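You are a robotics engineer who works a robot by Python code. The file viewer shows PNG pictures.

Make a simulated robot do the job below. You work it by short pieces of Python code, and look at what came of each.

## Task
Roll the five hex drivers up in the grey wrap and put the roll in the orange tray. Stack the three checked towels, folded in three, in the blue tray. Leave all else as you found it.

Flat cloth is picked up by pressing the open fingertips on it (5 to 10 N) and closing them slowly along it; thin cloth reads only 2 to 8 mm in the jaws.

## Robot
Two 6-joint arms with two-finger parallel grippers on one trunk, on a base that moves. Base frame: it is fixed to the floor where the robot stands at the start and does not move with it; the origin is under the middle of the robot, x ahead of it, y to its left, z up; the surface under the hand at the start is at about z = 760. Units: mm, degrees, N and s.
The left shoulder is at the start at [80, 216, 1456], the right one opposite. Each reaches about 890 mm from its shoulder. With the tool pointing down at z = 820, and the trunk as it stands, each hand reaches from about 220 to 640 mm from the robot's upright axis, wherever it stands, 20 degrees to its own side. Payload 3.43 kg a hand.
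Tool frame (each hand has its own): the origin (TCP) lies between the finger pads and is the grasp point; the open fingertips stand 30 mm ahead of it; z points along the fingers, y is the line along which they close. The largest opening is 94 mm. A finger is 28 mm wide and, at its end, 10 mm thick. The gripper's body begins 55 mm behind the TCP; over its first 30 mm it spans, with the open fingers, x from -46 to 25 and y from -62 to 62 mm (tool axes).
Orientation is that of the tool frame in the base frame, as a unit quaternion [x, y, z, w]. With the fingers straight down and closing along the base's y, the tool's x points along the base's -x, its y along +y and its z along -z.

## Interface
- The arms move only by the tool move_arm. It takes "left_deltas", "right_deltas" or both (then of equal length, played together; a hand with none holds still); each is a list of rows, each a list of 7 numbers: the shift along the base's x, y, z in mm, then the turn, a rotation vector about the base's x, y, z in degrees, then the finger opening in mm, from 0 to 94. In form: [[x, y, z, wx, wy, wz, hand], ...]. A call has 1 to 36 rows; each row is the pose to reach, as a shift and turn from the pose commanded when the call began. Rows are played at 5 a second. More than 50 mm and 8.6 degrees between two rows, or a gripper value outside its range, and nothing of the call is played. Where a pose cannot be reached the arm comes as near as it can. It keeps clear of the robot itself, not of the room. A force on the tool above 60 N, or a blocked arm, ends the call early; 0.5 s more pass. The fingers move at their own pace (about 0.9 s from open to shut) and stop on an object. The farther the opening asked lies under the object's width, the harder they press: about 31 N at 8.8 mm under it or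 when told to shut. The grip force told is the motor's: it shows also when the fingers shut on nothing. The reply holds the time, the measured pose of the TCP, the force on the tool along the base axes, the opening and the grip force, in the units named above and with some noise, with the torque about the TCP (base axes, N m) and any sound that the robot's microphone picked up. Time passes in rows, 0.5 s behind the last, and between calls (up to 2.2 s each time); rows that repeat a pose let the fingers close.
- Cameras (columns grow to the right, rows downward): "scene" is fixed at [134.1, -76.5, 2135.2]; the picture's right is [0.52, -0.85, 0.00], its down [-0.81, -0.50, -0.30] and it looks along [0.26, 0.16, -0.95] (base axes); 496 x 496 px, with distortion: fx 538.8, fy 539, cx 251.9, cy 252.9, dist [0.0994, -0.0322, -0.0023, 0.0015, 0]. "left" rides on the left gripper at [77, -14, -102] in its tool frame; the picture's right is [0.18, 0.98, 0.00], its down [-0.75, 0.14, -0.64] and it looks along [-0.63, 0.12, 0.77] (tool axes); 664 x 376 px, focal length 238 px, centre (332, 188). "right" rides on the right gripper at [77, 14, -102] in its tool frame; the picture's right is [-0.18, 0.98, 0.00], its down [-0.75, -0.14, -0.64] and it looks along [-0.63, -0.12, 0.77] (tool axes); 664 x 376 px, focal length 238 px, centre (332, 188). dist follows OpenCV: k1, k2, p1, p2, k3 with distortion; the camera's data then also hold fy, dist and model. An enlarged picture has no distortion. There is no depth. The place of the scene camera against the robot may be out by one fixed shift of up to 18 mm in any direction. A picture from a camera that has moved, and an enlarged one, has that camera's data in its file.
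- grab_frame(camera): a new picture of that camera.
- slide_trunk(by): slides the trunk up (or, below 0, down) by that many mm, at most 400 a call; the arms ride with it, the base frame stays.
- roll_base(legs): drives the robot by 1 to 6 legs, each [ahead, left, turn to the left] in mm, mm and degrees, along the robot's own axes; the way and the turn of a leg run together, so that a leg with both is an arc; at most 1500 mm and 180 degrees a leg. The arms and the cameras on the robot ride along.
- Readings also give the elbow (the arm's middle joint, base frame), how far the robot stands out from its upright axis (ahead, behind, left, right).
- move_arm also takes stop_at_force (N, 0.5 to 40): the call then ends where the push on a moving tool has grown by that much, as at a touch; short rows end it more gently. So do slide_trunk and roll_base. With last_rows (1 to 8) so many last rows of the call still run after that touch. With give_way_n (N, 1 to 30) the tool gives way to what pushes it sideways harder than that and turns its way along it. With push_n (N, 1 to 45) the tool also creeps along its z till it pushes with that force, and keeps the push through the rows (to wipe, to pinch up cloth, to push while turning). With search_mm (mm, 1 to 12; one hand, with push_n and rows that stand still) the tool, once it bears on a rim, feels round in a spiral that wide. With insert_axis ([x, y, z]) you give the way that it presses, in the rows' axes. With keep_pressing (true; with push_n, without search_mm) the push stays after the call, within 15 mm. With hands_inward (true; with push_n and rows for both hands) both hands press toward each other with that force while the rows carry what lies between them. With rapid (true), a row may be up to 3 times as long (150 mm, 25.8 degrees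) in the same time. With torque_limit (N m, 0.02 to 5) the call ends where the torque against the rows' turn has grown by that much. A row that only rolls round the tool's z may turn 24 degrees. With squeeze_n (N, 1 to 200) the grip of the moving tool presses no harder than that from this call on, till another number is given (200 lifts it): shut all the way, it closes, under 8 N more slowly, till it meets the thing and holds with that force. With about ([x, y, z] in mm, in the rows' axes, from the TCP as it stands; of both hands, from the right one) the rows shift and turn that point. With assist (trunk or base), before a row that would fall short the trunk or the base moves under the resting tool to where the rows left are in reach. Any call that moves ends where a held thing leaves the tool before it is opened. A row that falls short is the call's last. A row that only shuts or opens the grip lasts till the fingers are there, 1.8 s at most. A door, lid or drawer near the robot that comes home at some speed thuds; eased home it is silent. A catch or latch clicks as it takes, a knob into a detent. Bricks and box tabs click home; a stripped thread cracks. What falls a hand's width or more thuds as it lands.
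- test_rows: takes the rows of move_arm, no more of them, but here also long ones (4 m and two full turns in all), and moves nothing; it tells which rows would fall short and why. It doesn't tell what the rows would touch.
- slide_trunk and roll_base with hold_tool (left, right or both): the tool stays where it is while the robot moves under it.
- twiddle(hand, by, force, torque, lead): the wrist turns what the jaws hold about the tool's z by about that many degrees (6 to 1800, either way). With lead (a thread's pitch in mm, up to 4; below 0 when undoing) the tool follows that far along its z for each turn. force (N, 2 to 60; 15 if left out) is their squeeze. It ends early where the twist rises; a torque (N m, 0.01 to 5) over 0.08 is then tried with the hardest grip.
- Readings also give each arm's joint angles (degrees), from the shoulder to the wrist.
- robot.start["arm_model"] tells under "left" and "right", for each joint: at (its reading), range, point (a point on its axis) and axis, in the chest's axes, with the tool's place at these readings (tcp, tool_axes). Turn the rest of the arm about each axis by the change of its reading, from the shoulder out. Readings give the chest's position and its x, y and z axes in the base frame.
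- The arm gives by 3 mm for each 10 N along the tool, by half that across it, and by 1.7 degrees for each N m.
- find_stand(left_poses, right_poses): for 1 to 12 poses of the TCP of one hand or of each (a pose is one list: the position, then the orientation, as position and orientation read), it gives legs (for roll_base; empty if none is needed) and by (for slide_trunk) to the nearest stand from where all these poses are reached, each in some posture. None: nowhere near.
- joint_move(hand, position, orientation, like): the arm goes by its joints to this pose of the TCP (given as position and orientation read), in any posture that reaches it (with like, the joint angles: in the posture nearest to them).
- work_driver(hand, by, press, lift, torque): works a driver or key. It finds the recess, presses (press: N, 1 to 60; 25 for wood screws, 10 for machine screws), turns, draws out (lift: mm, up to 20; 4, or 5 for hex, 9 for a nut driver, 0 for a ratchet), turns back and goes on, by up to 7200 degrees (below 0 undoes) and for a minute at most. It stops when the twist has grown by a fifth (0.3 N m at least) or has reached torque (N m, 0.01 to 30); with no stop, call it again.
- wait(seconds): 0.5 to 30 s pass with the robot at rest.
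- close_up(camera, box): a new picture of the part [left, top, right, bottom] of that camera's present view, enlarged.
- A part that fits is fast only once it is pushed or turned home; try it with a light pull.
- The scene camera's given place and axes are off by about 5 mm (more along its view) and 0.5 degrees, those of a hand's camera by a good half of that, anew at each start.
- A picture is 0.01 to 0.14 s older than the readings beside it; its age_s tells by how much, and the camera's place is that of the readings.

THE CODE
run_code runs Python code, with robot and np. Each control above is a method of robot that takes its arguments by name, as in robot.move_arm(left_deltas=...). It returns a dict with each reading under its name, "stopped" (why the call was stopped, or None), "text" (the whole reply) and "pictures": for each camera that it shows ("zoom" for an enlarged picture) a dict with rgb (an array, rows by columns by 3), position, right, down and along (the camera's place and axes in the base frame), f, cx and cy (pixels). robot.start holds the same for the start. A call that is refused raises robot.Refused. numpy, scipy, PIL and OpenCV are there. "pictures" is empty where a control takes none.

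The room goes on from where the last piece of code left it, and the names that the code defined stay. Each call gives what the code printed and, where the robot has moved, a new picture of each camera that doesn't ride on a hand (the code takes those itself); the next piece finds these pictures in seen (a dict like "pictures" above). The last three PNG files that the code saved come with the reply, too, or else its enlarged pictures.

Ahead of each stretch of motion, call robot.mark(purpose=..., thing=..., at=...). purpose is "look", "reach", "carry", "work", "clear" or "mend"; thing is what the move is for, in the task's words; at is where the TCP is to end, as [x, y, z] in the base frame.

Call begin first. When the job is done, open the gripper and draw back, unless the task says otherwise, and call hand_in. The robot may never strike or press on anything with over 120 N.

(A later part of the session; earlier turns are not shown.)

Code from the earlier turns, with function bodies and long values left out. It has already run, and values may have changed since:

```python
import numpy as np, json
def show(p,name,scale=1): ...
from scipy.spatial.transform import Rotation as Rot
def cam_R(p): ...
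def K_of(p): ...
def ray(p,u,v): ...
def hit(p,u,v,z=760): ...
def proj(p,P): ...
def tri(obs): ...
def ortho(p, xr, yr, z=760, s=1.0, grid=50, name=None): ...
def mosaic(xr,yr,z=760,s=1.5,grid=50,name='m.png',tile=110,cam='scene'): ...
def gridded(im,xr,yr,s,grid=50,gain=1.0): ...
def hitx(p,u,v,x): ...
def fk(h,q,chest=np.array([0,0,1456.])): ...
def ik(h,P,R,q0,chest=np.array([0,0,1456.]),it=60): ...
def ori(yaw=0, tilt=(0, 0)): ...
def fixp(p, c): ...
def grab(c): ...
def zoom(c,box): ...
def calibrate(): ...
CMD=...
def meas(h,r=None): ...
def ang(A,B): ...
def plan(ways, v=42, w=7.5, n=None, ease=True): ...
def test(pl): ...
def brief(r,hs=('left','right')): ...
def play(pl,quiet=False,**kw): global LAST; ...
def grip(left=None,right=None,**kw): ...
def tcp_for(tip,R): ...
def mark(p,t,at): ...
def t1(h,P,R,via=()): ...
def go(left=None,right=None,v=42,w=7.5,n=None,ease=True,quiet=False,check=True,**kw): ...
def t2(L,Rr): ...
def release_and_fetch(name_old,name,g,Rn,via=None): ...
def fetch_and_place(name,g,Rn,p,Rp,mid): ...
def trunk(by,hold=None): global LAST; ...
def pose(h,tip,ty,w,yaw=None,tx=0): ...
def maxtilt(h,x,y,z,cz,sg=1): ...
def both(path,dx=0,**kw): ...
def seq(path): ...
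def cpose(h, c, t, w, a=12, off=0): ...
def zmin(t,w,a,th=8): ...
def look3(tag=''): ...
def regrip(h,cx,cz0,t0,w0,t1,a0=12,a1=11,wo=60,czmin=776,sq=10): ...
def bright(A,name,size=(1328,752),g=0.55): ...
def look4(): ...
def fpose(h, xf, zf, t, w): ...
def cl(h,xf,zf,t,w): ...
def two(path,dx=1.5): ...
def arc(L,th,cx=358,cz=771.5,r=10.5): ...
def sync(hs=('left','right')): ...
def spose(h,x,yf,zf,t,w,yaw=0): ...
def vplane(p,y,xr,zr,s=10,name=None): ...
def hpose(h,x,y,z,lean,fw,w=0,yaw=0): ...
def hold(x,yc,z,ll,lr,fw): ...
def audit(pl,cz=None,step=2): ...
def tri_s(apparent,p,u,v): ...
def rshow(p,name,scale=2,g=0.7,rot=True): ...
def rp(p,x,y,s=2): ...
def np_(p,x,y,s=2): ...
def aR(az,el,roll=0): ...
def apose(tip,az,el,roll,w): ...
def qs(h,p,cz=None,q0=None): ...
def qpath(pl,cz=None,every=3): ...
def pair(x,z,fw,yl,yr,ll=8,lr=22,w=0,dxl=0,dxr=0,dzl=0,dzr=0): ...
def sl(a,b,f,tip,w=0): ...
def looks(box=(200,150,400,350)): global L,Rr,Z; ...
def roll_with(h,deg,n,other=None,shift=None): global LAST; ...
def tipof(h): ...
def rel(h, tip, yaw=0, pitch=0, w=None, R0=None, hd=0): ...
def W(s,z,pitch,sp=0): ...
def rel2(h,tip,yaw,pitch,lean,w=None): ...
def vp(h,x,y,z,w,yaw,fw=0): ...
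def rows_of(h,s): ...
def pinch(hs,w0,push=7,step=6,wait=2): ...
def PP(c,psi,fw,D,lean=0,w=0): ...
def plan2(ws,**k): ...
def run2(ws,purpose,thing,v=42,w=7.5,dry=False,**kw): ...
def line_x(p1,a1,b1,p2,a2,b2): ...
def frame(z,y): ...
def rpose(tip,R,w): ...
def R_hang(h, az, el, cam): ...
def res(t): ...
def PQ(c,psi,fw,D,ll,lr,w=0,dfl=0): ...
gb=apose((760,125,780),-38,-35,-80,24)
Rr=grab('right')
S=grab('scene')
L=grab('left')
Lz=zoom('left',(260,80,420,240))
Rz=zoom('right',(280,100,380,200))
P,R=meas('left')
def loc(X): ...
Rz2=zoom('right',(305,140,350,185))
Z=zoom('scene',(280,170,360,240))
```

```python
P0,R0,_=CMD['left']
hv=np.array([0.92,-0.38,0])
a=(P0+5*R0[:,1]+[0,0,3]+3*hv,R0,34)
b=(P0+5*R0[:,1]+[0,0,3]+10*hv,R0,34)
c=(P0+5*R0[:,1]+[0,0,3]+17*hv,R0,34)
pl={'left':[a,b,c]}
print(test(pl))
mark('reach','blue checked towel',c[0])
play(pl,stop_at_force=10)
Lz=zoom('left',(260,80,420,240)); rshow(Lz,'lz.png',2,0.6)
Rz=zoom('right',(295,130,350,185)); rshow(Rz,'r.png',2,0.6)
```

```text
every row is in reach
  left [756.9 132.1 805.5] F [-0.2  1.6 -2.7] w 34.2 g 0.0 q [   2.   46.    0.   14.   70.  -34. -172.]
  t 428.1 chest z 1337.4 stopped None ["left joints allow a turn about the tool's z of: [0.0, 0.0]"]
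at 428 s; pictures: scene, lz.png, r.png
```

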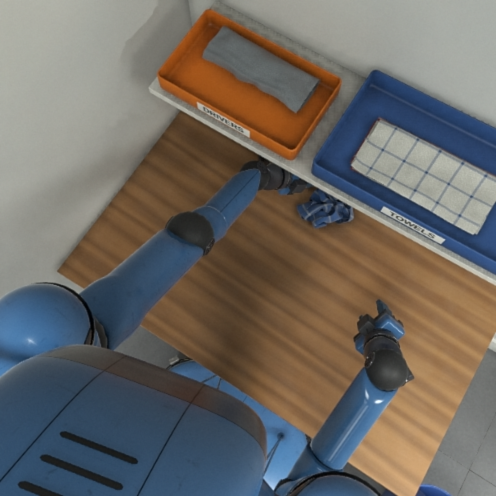

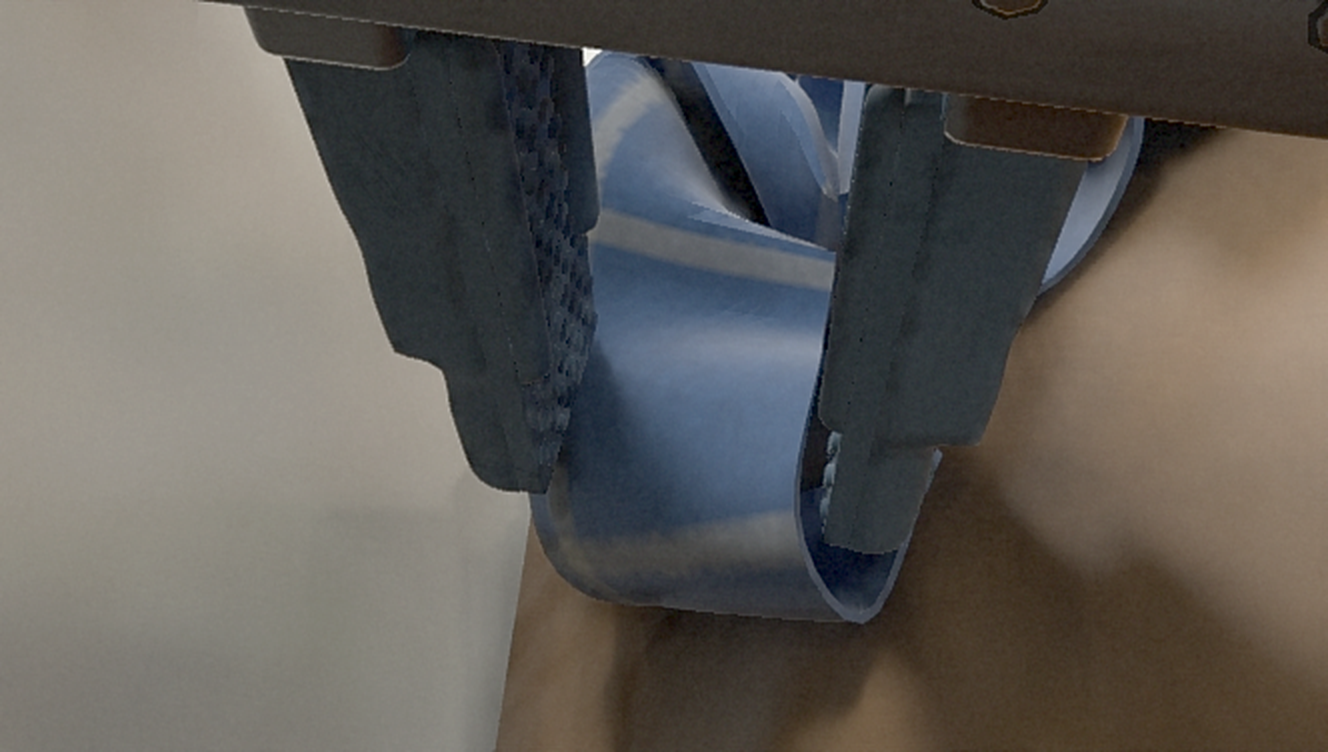

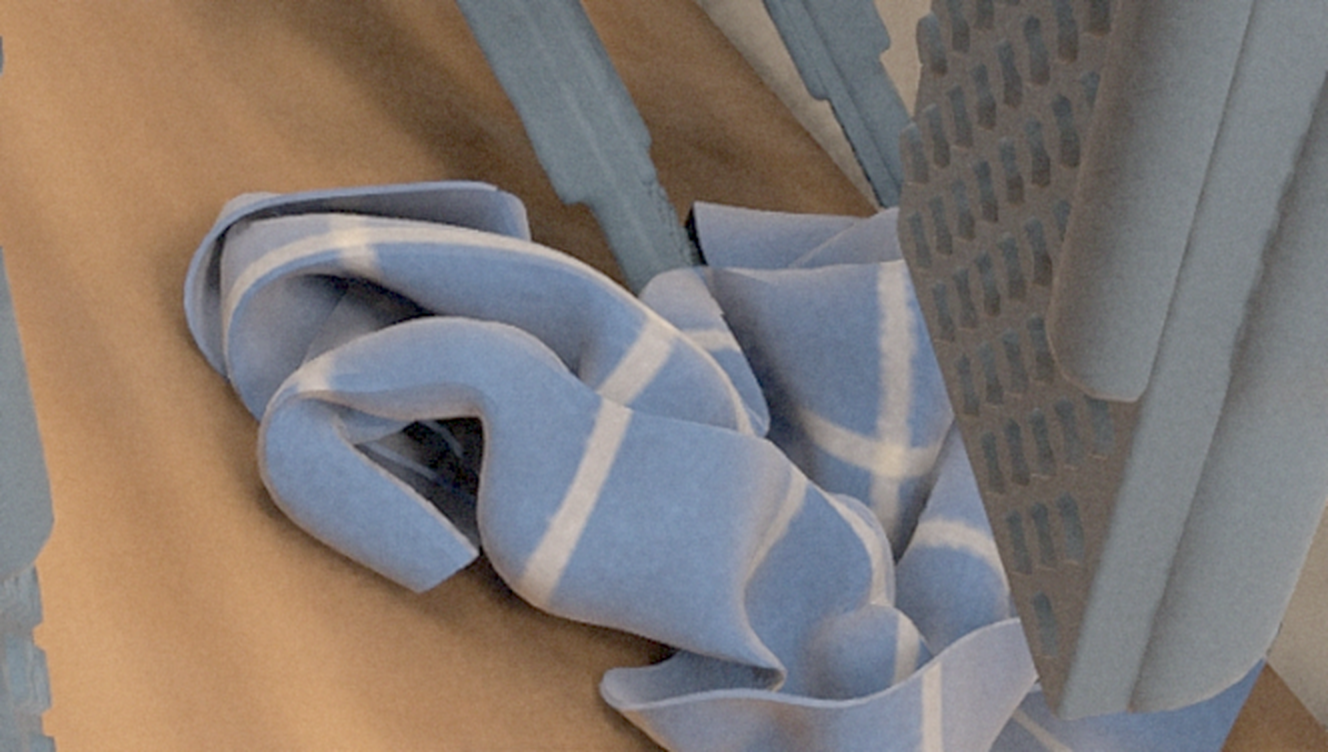

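```python
P,R=meas('left')
ds=[]
for nm,a,b in [('top of fold',(806,560),(695,205)),('hemfront',(833,255),(705,266)),]:
    X,e=tri([rp(Lz,*a),rp(Rz,*b)]);print(nm,X,e,loc(X));ds.append(30-loc(X)[2])
print(ds)
if min(ds)>9:
    mark('reach','blue checked towel',P)
    grip(left=0)
    Lz=zoom('left',(260,80,420,240)); rshow(Lz,'lz.png',2,0.6)
    Rz=zoom('right',(295,130,350,185)); rshow(Rz,'r.png',2,0.6)
```

```text
top of fold [771.6 142.4 777.3] [1.1255014020468703, 1.125501402047278] [ 20.4 -16.7  20.5]
hemfront [747.8 106.4 785.6] [1.768178777884901, 1.768178777884992] [-23.5 -15.6  18.5]
[np.float64(9.5), np.float64(11.5)]
  left [756.8 132.1 805.1] F [ 1.   1.5 -2.6] w 2.0 g 30.9 q [   2.   47.    0.   13.   71.  -34. -174.]
  t 429.7 chest z 1337.4 stopped None ["left joints allow a turn about the tool's z of: [0.0, 0.0]"]
at 430 s; pictures: scene, lz.png, r.png
```

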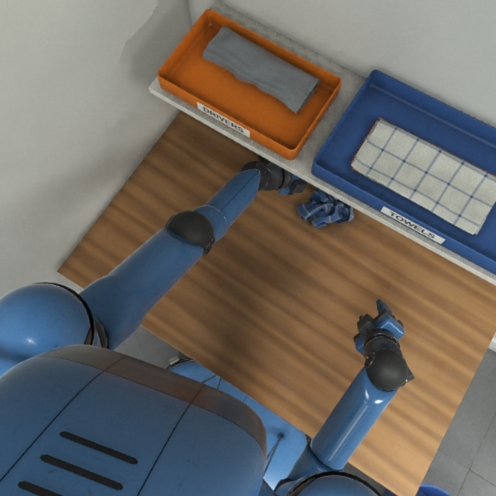

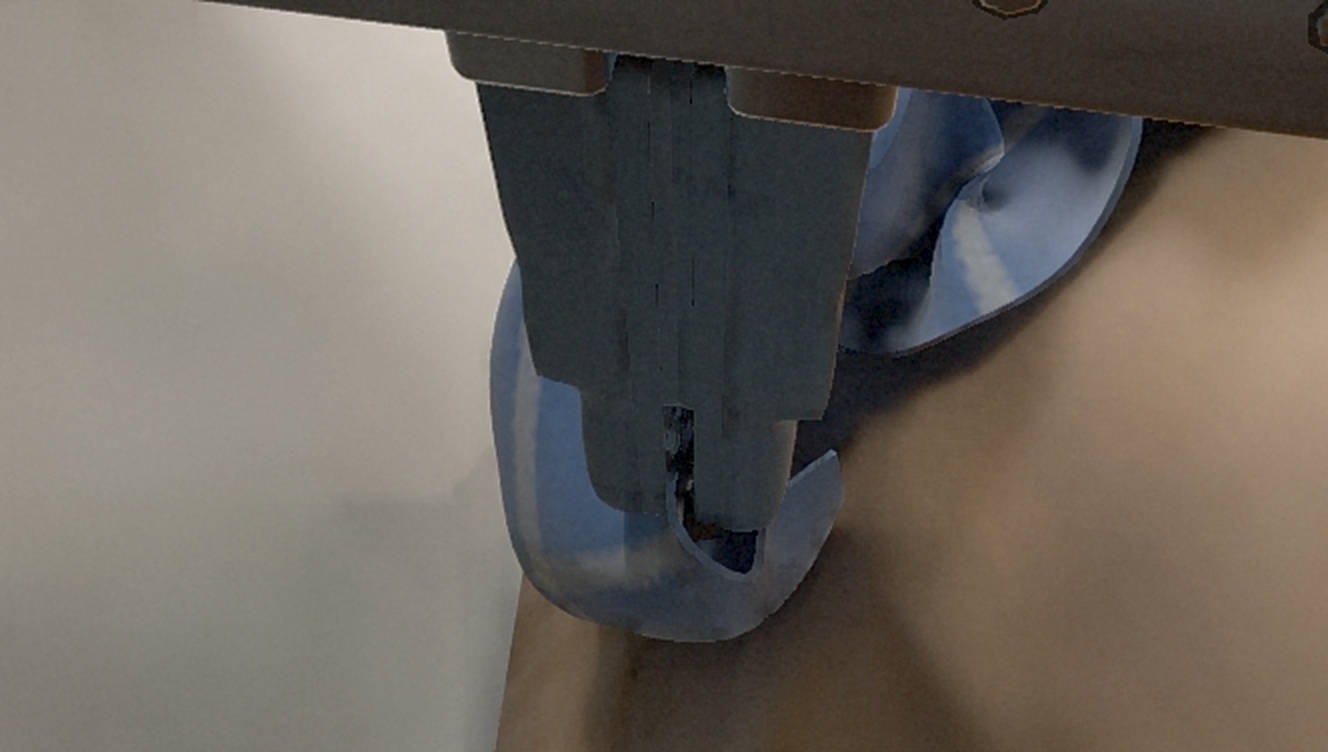

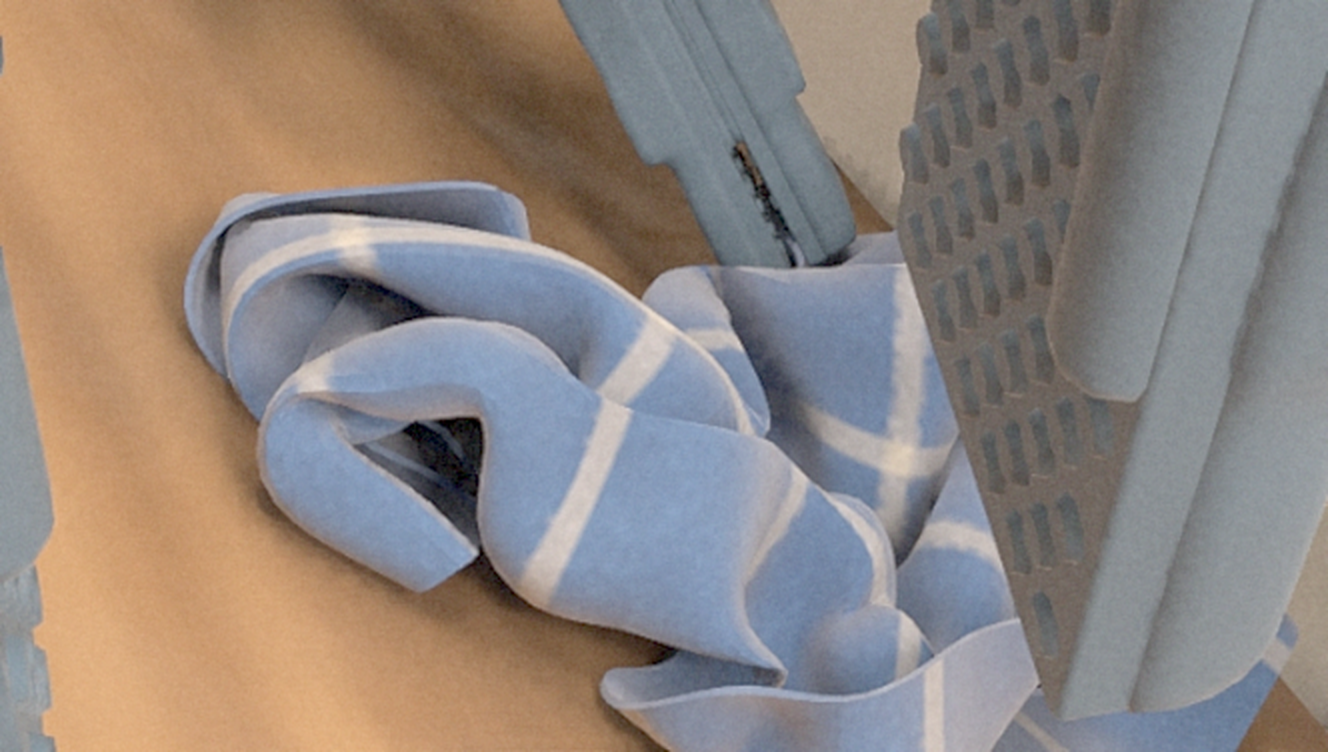

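```python
print(tipof('left'))
W=[apose((715,125,810),-38,-35,-80,0),apose((620,110,880),-38,-31,-83,0),apose((535,85,1010),-38,-24,-87,0),apose((505,65,1130),-38,-18,-90,0)]
pl=plan({'left':W},v=[26,36,40,40]);print(len(pl['left']),test(pl));audit(pl);qpath(pl,every=2)
for tip in [(500,60,1350),(490,40,1380)]:
    for az in(-38,-55,-20):
        print(tip,az,qs('left',apose(tip,az,-12,-90,0),1427))
```

```text
[778.4 117.5 787. ]
14 every row is in reach
  left least clearance (29, 0, 'hand', [702.0, 171.0, 847.0], 700) max y 292
  left 0 [   2.   38.    0.   30.   60.  -38. -160.] 0.0
  left 2 [   3.   23.    0.   60.   48.  -47. -143.] 0.0
  left 4 [   3.   11.    0.   82.   44.  -53. -137.] 0.0
  left 6 [   3.    2.    0.  101.   41.  -58. -132.] 0.0
  left 8 [   1.   -5.    0.  118.   40.  -63. -127.] 0.0
  left 10 [  -0.   -7.    0.  131.   38.  -68. -121.] 0.0
  left 12 [  -2.   -4.    0.  142.   35.  -74. -113.] 0.0
  left 13 [  -3.   -2.    0.  144.   34.  -77. -111.] 0.0
(500, 60, 1350) -38 (array([ -3.,  17.,   0., 147.,  34., -93., -96.]), np.float64(36.5))
(500, 60, 1350) -55 (array([   6.,   22.,    0.,  143.,   59.,  -94., -104.]), np.float64(0.0))
(500, 60, 1350) -20 (array([-21.,  15.,   0., 147.,  -1., -94., -90.]), np.float64(71.0))
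(490, 40, 1380) -38 (array([  -8.,   24.,    0.,  147.,   29., -100.,  -91.]), np.float64(48.7))
(490, 40, 1380) -55 (array([  3.,  27.,   0., 145.,  56., -97., -97.]), np.float64(0.0))
(490, 40, 1380) -20 (array([ -27.,   23.,    0.,  147.,   -7., -102.,  -90.]), np.float64(71.7))
at 430 s; pictures: scene
```

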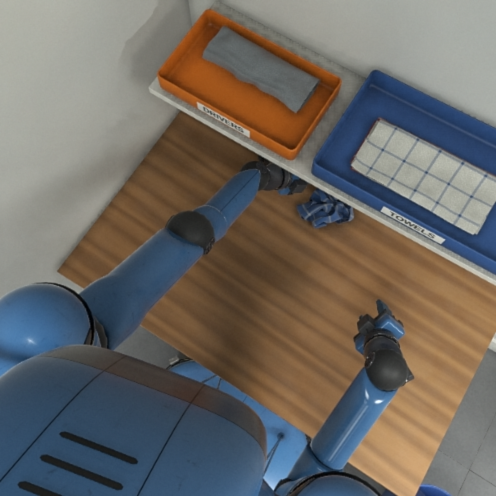

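```python
W=[apose((715,125,810),-39,-35,-80,0),apose((620,110,880),-43,-31,-83,0),apose((535,85,1010),-50,-24,-87,0),apose((505,62,1140),-58,-17,-90,0),apose((497,50,1262),-64,-12,-90,0)]
pl=plan({'left':W},v=[26,36,40,40,40]);t=test(pl);print(len(pl['left']),t);audit(pl)
assert 'every row is in reach' in t
mark('carry','blue checked towel',W[-1][0]+[0,0,90])
r=play(pl)
if not r['stopped'] and r['left_width']>1.2:
    trunk(90)
looks((190,130,380,320))
```

```text
17 every row is in reach
  left least clearance (29, 0, 'hand', [702.0, 171.0, 847.0], 700) max y 305
  left [ 483.5   75.9 1267.8] F [ 0.3  1.1 -2.1] w 2.0 g 30.9 q [   7.   24.    0.  138.   68.  -96. -107.]
  t 433.6 chest z 1337.0 stopped None ["left joints allow a turn about the tool's z of: [60.0, -280.0]"]
  left [ 483.6   76.  1357. ] F [-0.1  1.4 -2.7] w 2.0 g 31.5 q [   7.   24.    0.  137.   68.  -96. -108.]
  right [ 462.  -177.4 1037.3] F [-1.3 -0.5  0.2] w 42.9 g 0.0 q [  2. -10.   0. 131.  15. -86. -78.]
  t 435.7 chest z 1427.1 stopped None []
at 438 s; pictures: scene, l.png, r.png, z.png
```

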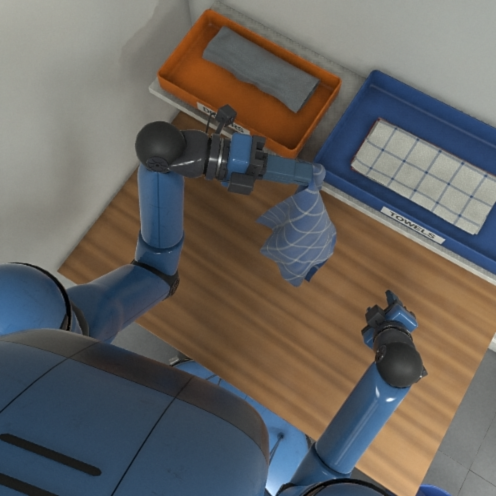

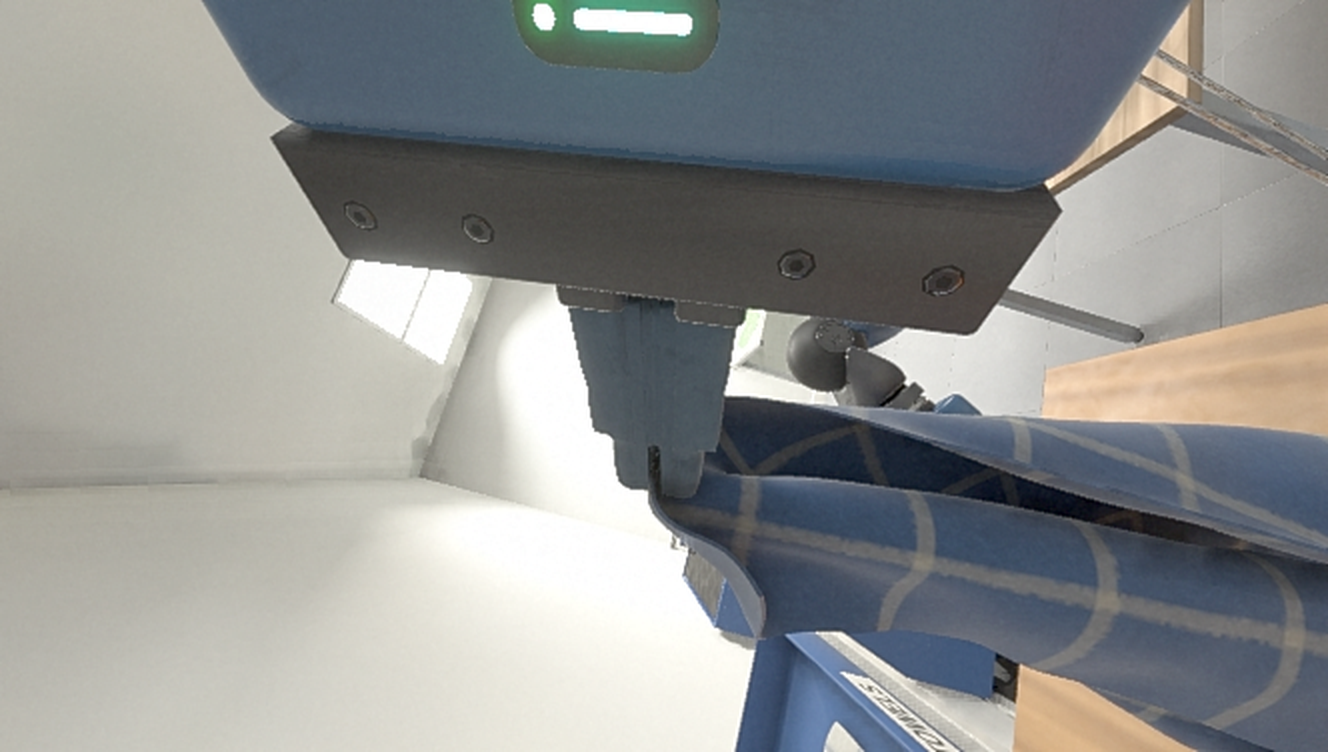

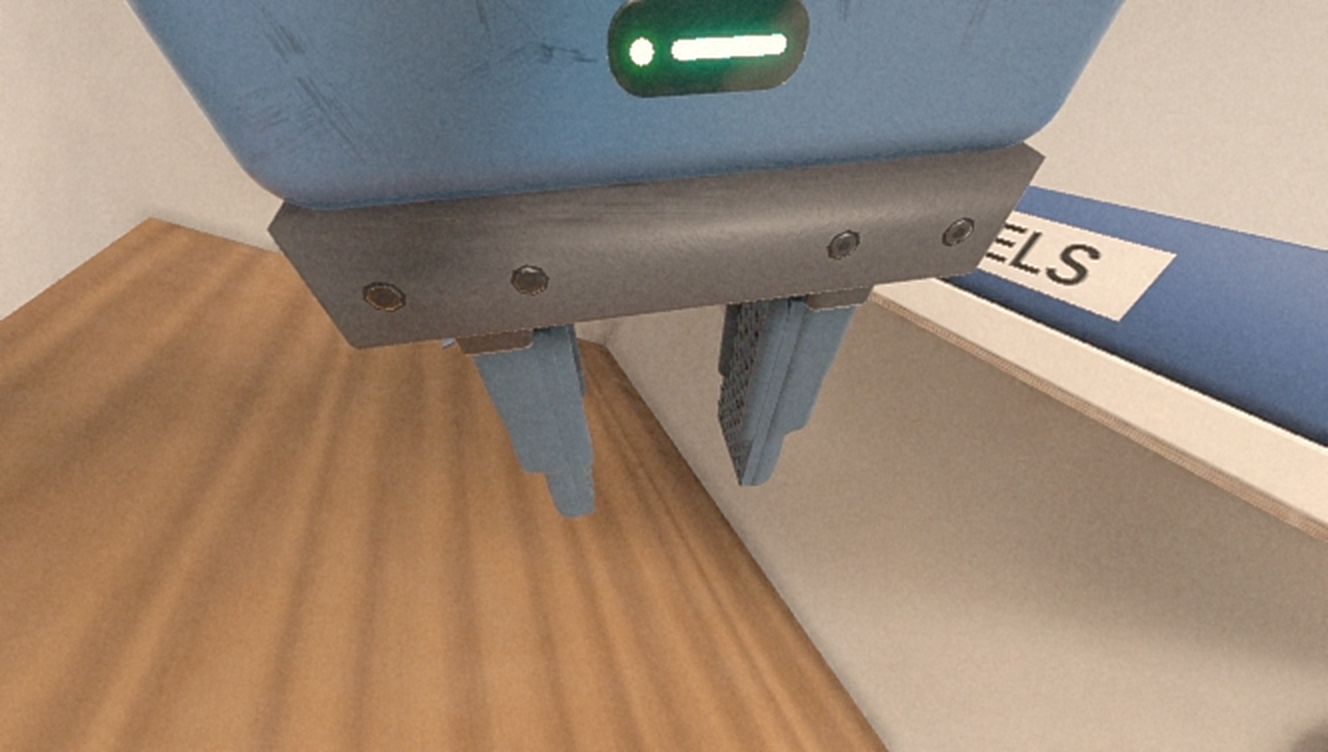

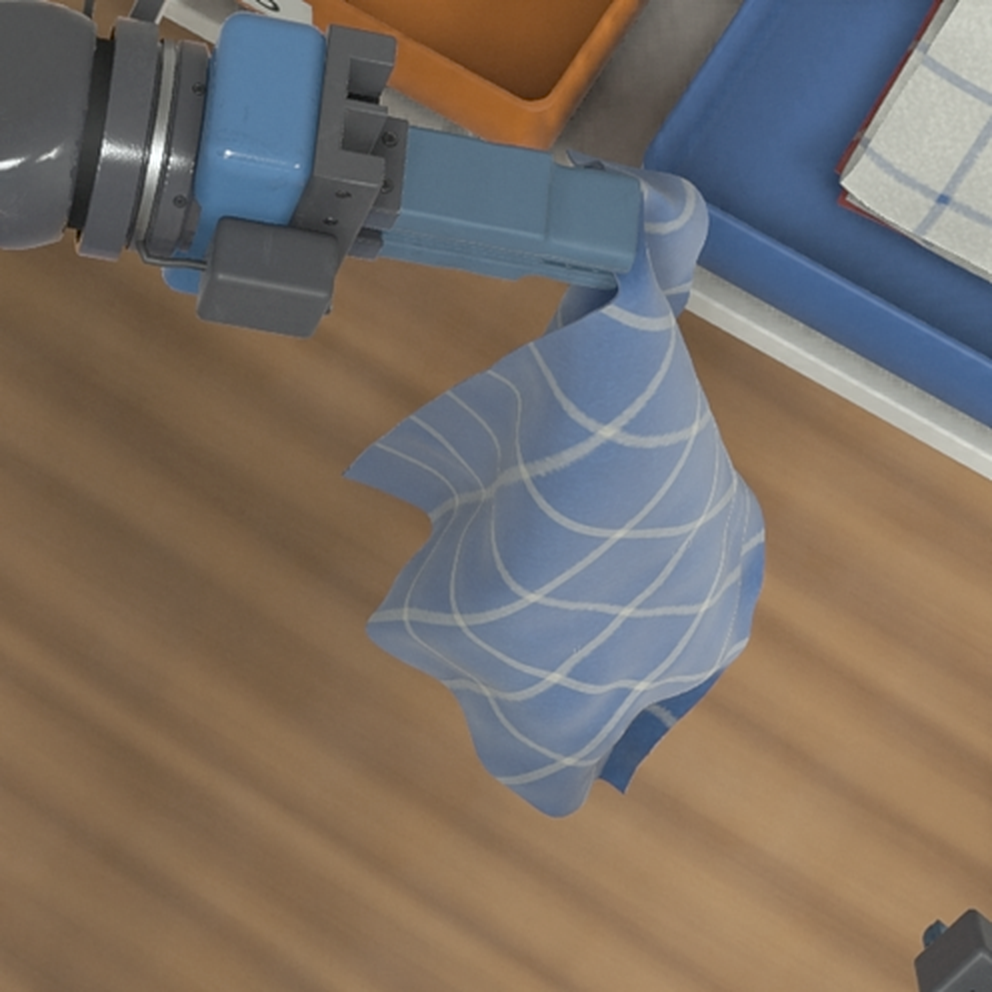

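```python
Lz=zoom('left',(240,20,400,170)); rshow(Lz,'lz.png',2,0.6)
Z2=zoom('scene',(285,150,340,205)); rshow(Z2,'z2.png',2,0.7,False)
tip=tipof('left');print(tip)
for nm,uv,ds in(('C2',(345,473),(300,315,330)),('C3',(562,818),(400,420)),('C4',(627,792),(280,300,400,420))):
    p,u,v=np_(Z,*uv);r=ray(p,u,v);o=np.array(p['position'])
    for d in ds:
        b=(o-tip)@r;c=(o-tip)@(o-tip)-d*d;s=-b+np.sqrt(b*b-c);print(nm,d,(o+s*r).round())
Rz=zoom('right',(400,180,480,230)); rshow(Rz,'r.png',2,0.6)
```

```text
[ 497.    50.  1352.1]
C2 300 [ 481.  141. 1067.]
C2 315 [ 486.  144. 1052.]
C2 330 [ 491.  146. 1037.]
C3 400 [430.   0. 961.]
C3 420 [436.   2. 939.]
C4 280 [ 418.  -24. 1094.]
C4 300 [ 425.  -23. 1070.]
C4 400 [455. -18. 960.]
C4 420 [461. -17. 939.]
at 438 s; pictures: lz.png, z2.png, r.png
```

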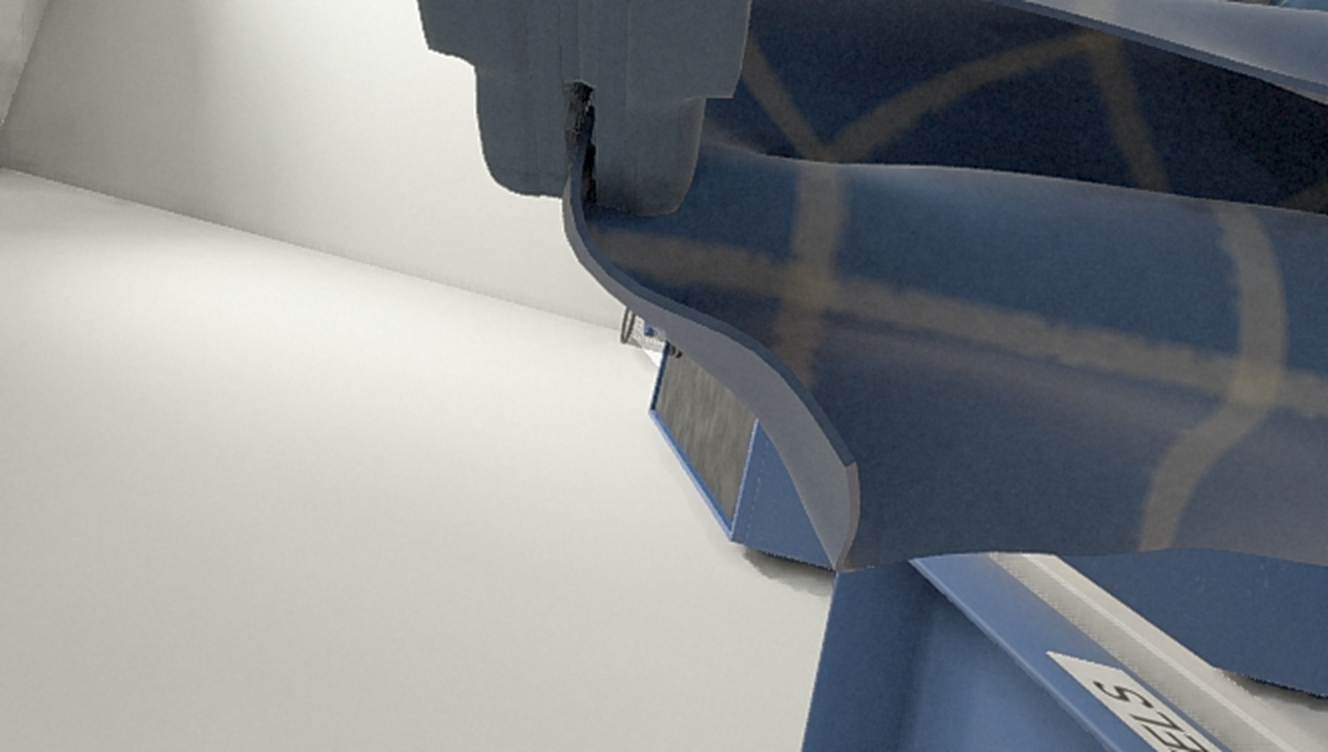

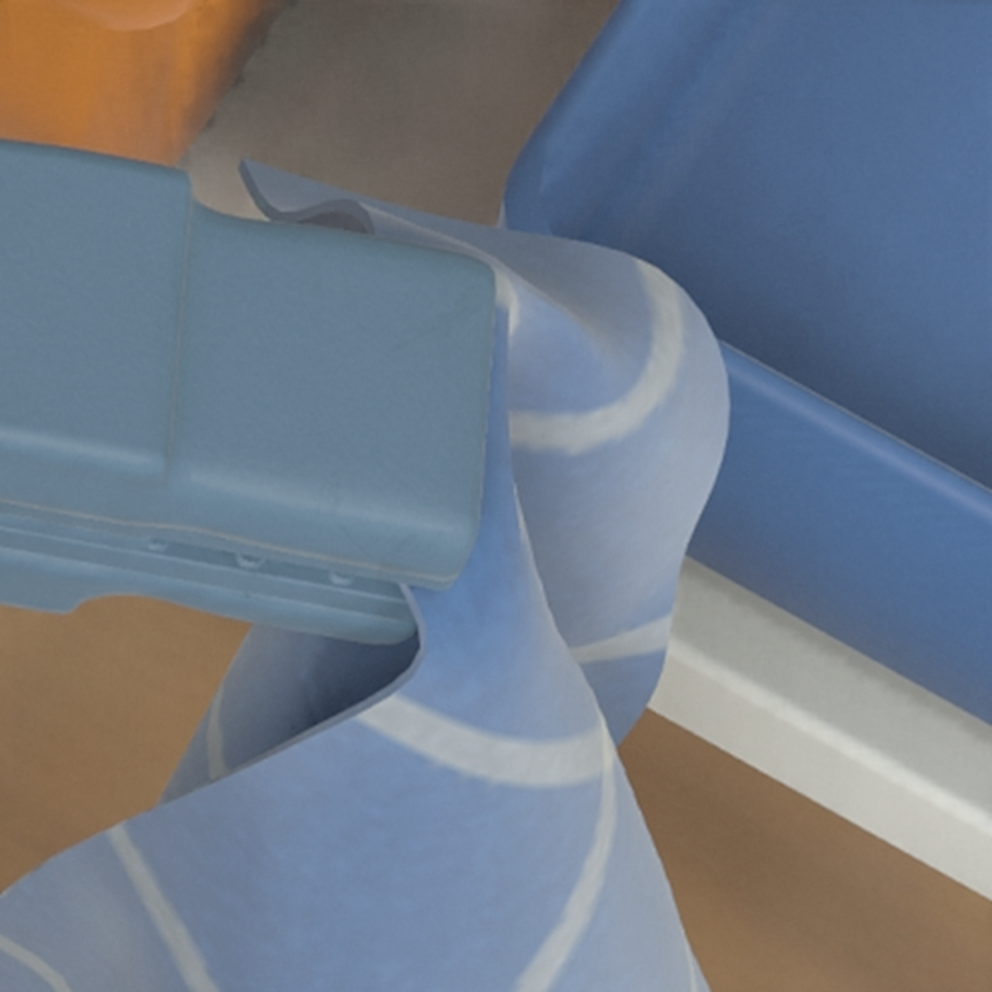

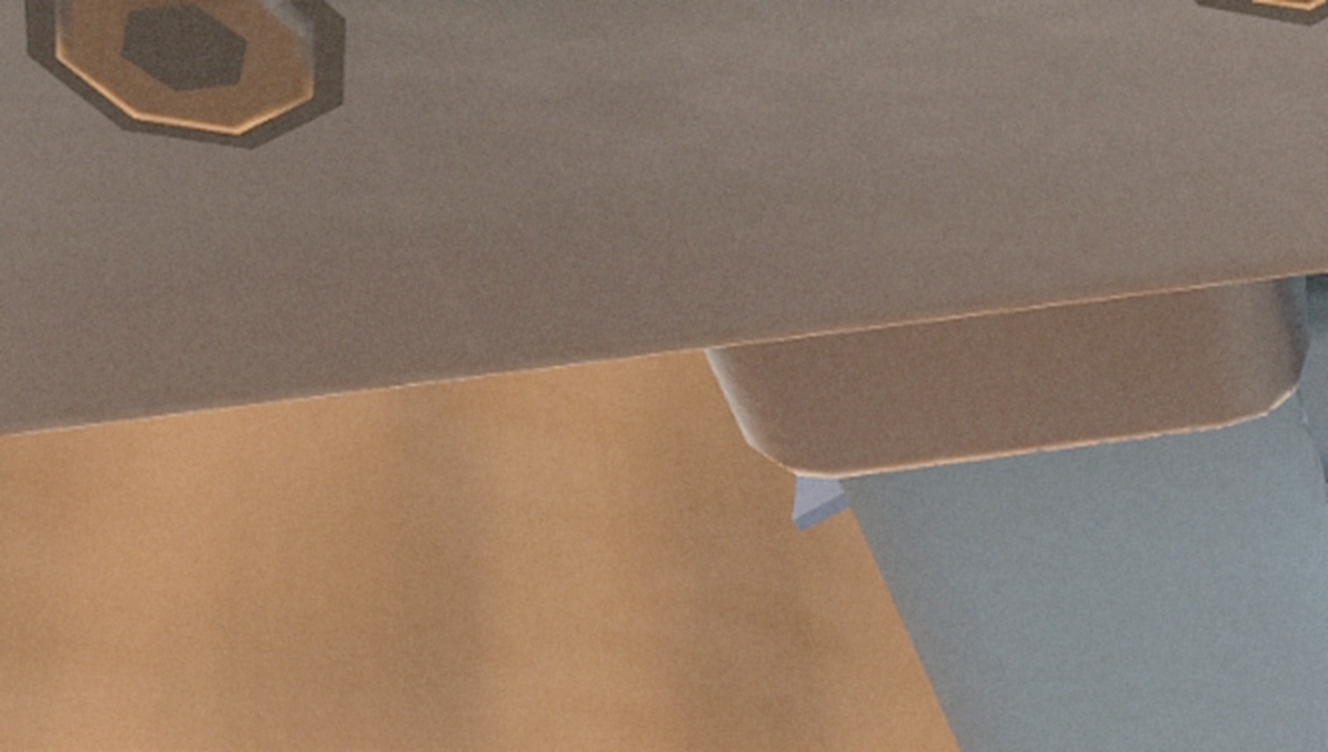

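```python
print('C1',tri([rp(Lz,850,463),np_(Z2,242,162)]))
print('C3a',tri([rp(Rz,797,525),np_(Z,627,792)]))
print('C3b',tri([rp(Rz,797,525),np_(Z,562,818)]))
Z3=zoom('scene',(255,225,345,300)); rshow(Z3,'z3.png',2,0.7,False)
Lz2=zoom('left',(0,20,240,200)); rshow(Lz2,'lz.png',2,0.7)
```

```text
C1 (array([ 525.4,   86.5, 1325.6]), [0.9670324455753083, 0.9670324455753949])
C3a (array([455.9, -17.2, 953.8]), [1.0090494480355154, 1.0090494480353924])
C3b (array([447.4,  -0.1, 942.8]), [12.051454725854162, 12.051454725854246])
at 438 s; pictures: z3.png, lz.png
```

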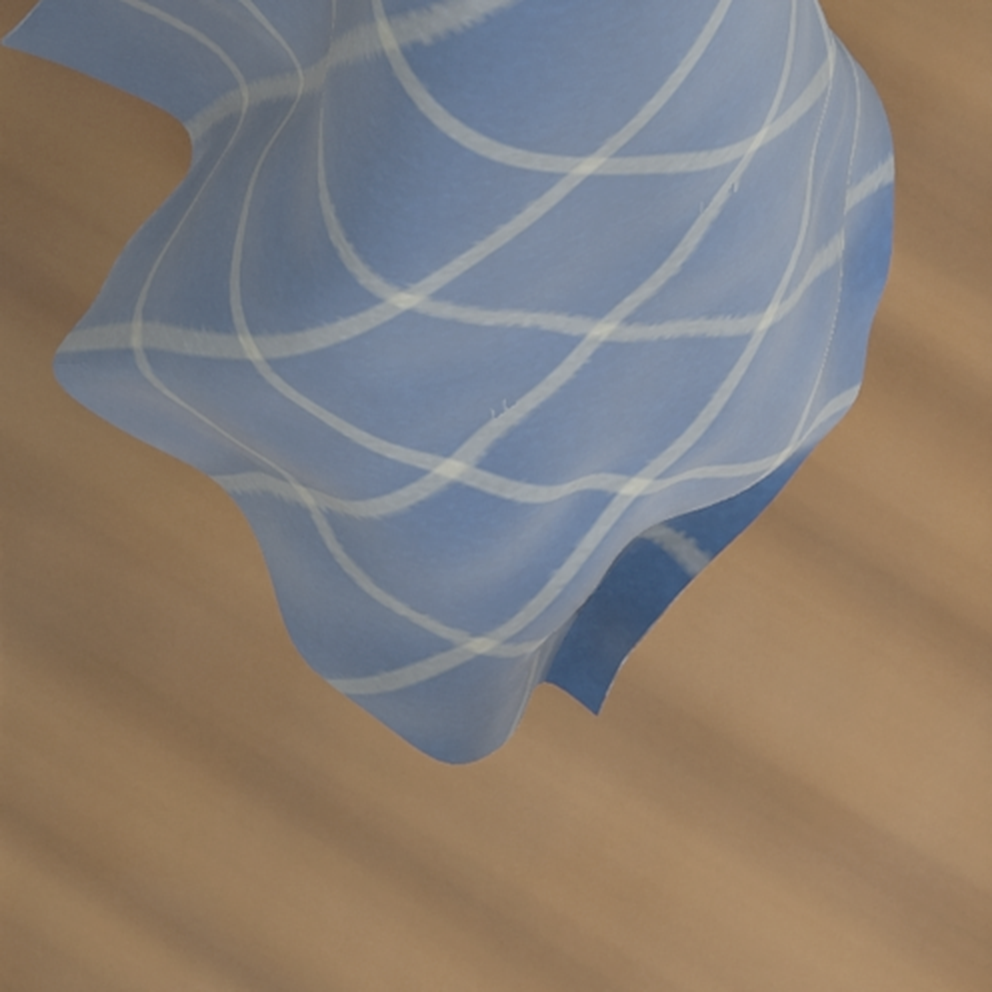

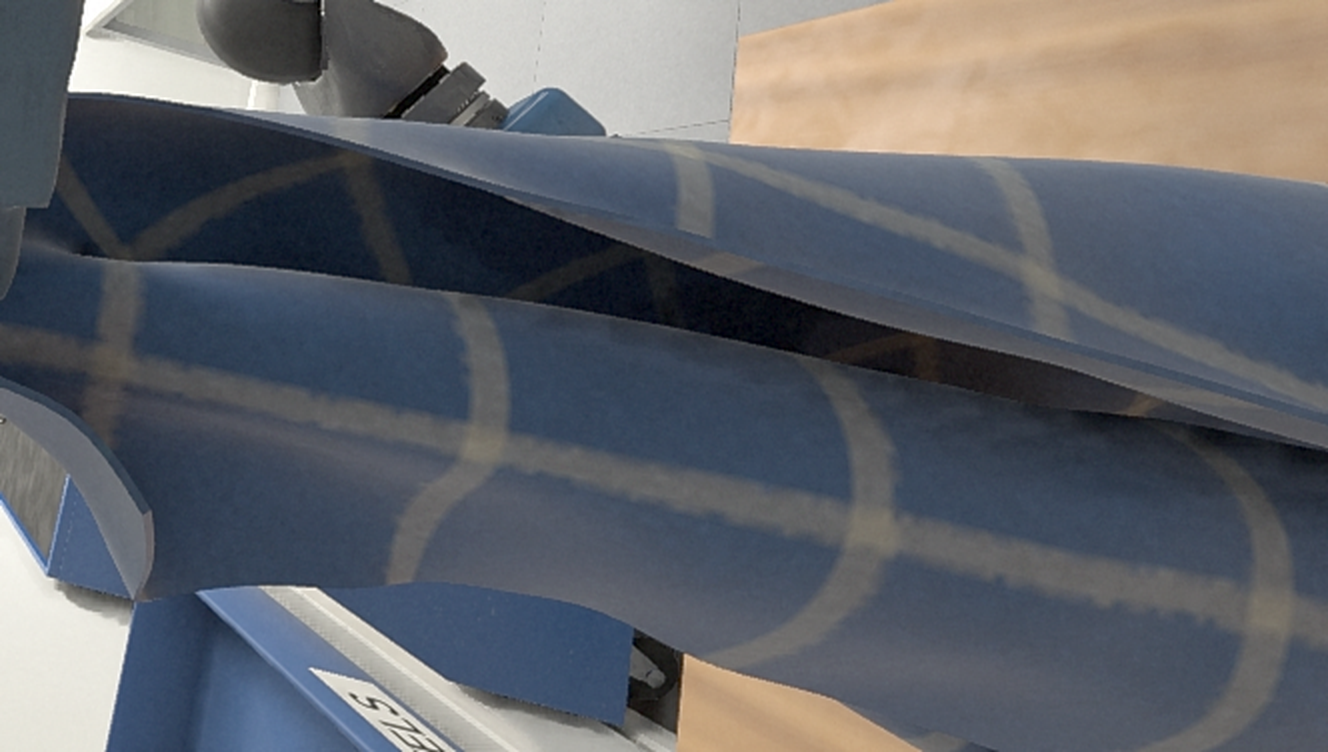

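```python
C3=np.array([455.9,-17.2,953.8])
def on_sphere(obs,c,d):
    p,u,v=obs;r=ray(p,u,v);o=np.array(p['position']);b=(o-c)@r;q=b*b-((o-c)@(o-c)-d*d)
    return [ (o+(-b+s*np.sqrt(max(q,0)))*r).round(1) for s in(-1,1)]
print('long stripe end',on_sphere(np_(Z3,706,562),C3,44))
print('short edge pt',on_sphere(np_(Z3,542,683),C3,18))
print('wave',on_sphere(np_(Z3,455,765),C3,45))
for az in (55,70,85):
  for el in (10,20,28):
    d=aR(az,el)[:,2]
    p=apose(C3+22*d,az,el,0,26);pre=apose(C3-60*d,az,el,0,26)
    print(az,el,qs('right',pre),qs('right',p))
```

```text
long stripe end [array([485.1, -21. , 986.5]), array([498.5, -19. , 943. ])]
short edge pt [array([451.9,  -4.5, 965.9]), array([458.3,  -3.1, 942.8])]
wave [array([424.3,   1. , 980.2]), array([440.1,   4.9, 917.9])]
55 10 (array([  11.,  -15.,    0.,   81.,  110.,  -73., -120.]), np.float64(0.0)) (array([  -6.,  -10.,    0.,   79.,  118.,  -57., -123.]), np.float64(0.0))
55 20 (array([   8.,   -9.,    0.,   65.,  122.,  -81., -132.]), np.float64(0.0)) (array([  -7.,   -6.,    0.,   68.,  131.,  -66., -135.]), np.float64(0.0))
55 28 (array([   4.,   -2.,    0.,   47.,  131.,  -90., -142.]), np.float64(0.0)) (array([  -9.,   -1.,    0.,   56.,  139.,  -76., -143.]), np.float64(0.0))
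70 10 (array([  15.,   -4.,    0.,   71.,  101.,  -90., -114.]), np.float64(0.0)) (array([  -0.,   -3.,    0.,   72.,  107.,  -75., -115.]), np.float64(0.0))
70 20 (array([  12.,    2.,    0.,   53.,  111.,  -96., -126.]), np.float64(0.0)) (array([  -2.,    2.,    0.,   60.,  118.,  -82., -125.]), np.float64(0.0))
70 28 (array([   9.,   12.,    0.,   28.,  116., -104., -139.]), np.float64(0.0)) (array([  -4.,    7.,    0.,   47.,  126.,  -89., -133.]), np.float64(0.0))
85 10 (array([  15.,    9.,    0.,   55.,   95., -103., -115.]), np.float64(0.0)) (array([   2.,    7.,    0.,   61.,  100.,  -91., -112.]), np.float64(0.0))
85 20 (array([  12.,   19.,    0.,   28.,  100., -109., -130.]), np.float64(0.0)) (array([   0.,   11.,    0.,   47.,  110.,  -96., -121.]), np.float64(0.0))
85 28 (array([  10.,   25.,    0.,   11.,  104., -115., -139.]), np.float64(28.7)) (array([  -2.,   19.,    0.,   29.,  115., -104., -131.]), np.float64(0.0))
at 438 s; pictures: none, as the robot has not moved
```

```python
lt=np.array([515,5,1382.])
Q=Rot.from_euler('z',-38,degrees=True).as_matrix()
C3n=lt+Q@(C3-tipof('left'));print(C3n)
d=aR(80,14)[:,2]
pre=apose(C3n-78*d,80,14,-18,30)
lp=apose(lt,-102,-12,-90,0)
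print(qs('left',lp),qs('right',pre))
pl=plan({'left':[lp],'right':[pre]},v=30);t=test(pl);print(len(pl['left']),t);audit(pl);qpath(pl,every=3)
assert 'every row is in reach' in t
mark('reach','corner of the blue checked towel',pre[0])
play(pl)
looks((230,150,400,320))
```

```text
[441.2 -22.7 983.7]
(array([   2.,   43.,    0.,  103.,   95., -108., -125.]), np.float64(0.0)) (array([  19.,    2.,    0.,   65.,  100., -104.,  -93.]), np.float64(0.0))
14 every row is in reach
  left least clearance (169, 13, 'fore', [444.0, 226.0, 1292.0], 1120) max y 306
  right least clearance (80, 13, 'cam', [372.0, -200.0, 866.0], 700) max y -135
  left 0 [   7.   25.    0.  136.   70.  -96. -108.] 0.0
  left 3 [   7.   29.    0.  129.   77.  -98. -112.] 0.0
  left 6 [   5.   33.    0.  121.   83. -100. -116.] 0.0
  left 9 [   4.   38.    0.  113.   89. -103. -120.] 0.0
  left 12 [   2.   42.    0.  104.   94. -107. -124.] 0.0
  left 13 [   2.   43.    0.  103.   95. -108. -125.] 0.0
  right 0 [  5.  -9.   0. 130.  20. -87. -78.] 0.0
  right 3 [ 14.  -9.   0. 121.  44. -89. -81.] 0.0
  right 6 [ 20.  -7.   0. 108.  64. -93. -84.] 0.0
  right 9 [ 22.  -4.   0.  91.  81. -97. -87.] 0.0
  right 12 [  20.    1.    0.   69.   97. -102.  -92.] 0.0
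  right 13 [  19.    2.    0.   65.  100. -104.  -93.] 0.0
  left [ 520.8   33.1 1387.6] F [ 0.   1.7 -1.1] w 2.0 g 30.7 q [   2.   43.    0.  103.   94. -108. -124.]
  right [ 422.4 -125.9  956.7] F [ 1.3 -0.3  4.4] w 30.9 g 0.0 q [  19.    2.    0.   65.  100. -103.  -93.]
  t 441.3 chest z 1427.1 stopped None ["left joints allow a turn about the tool's z of: [40.0, -290.0]", "right joints allow a turn about the tool's z of: [260.0, -80.0]"]
at 443 s; pictures: scene, l.png, r.png, z.png
```

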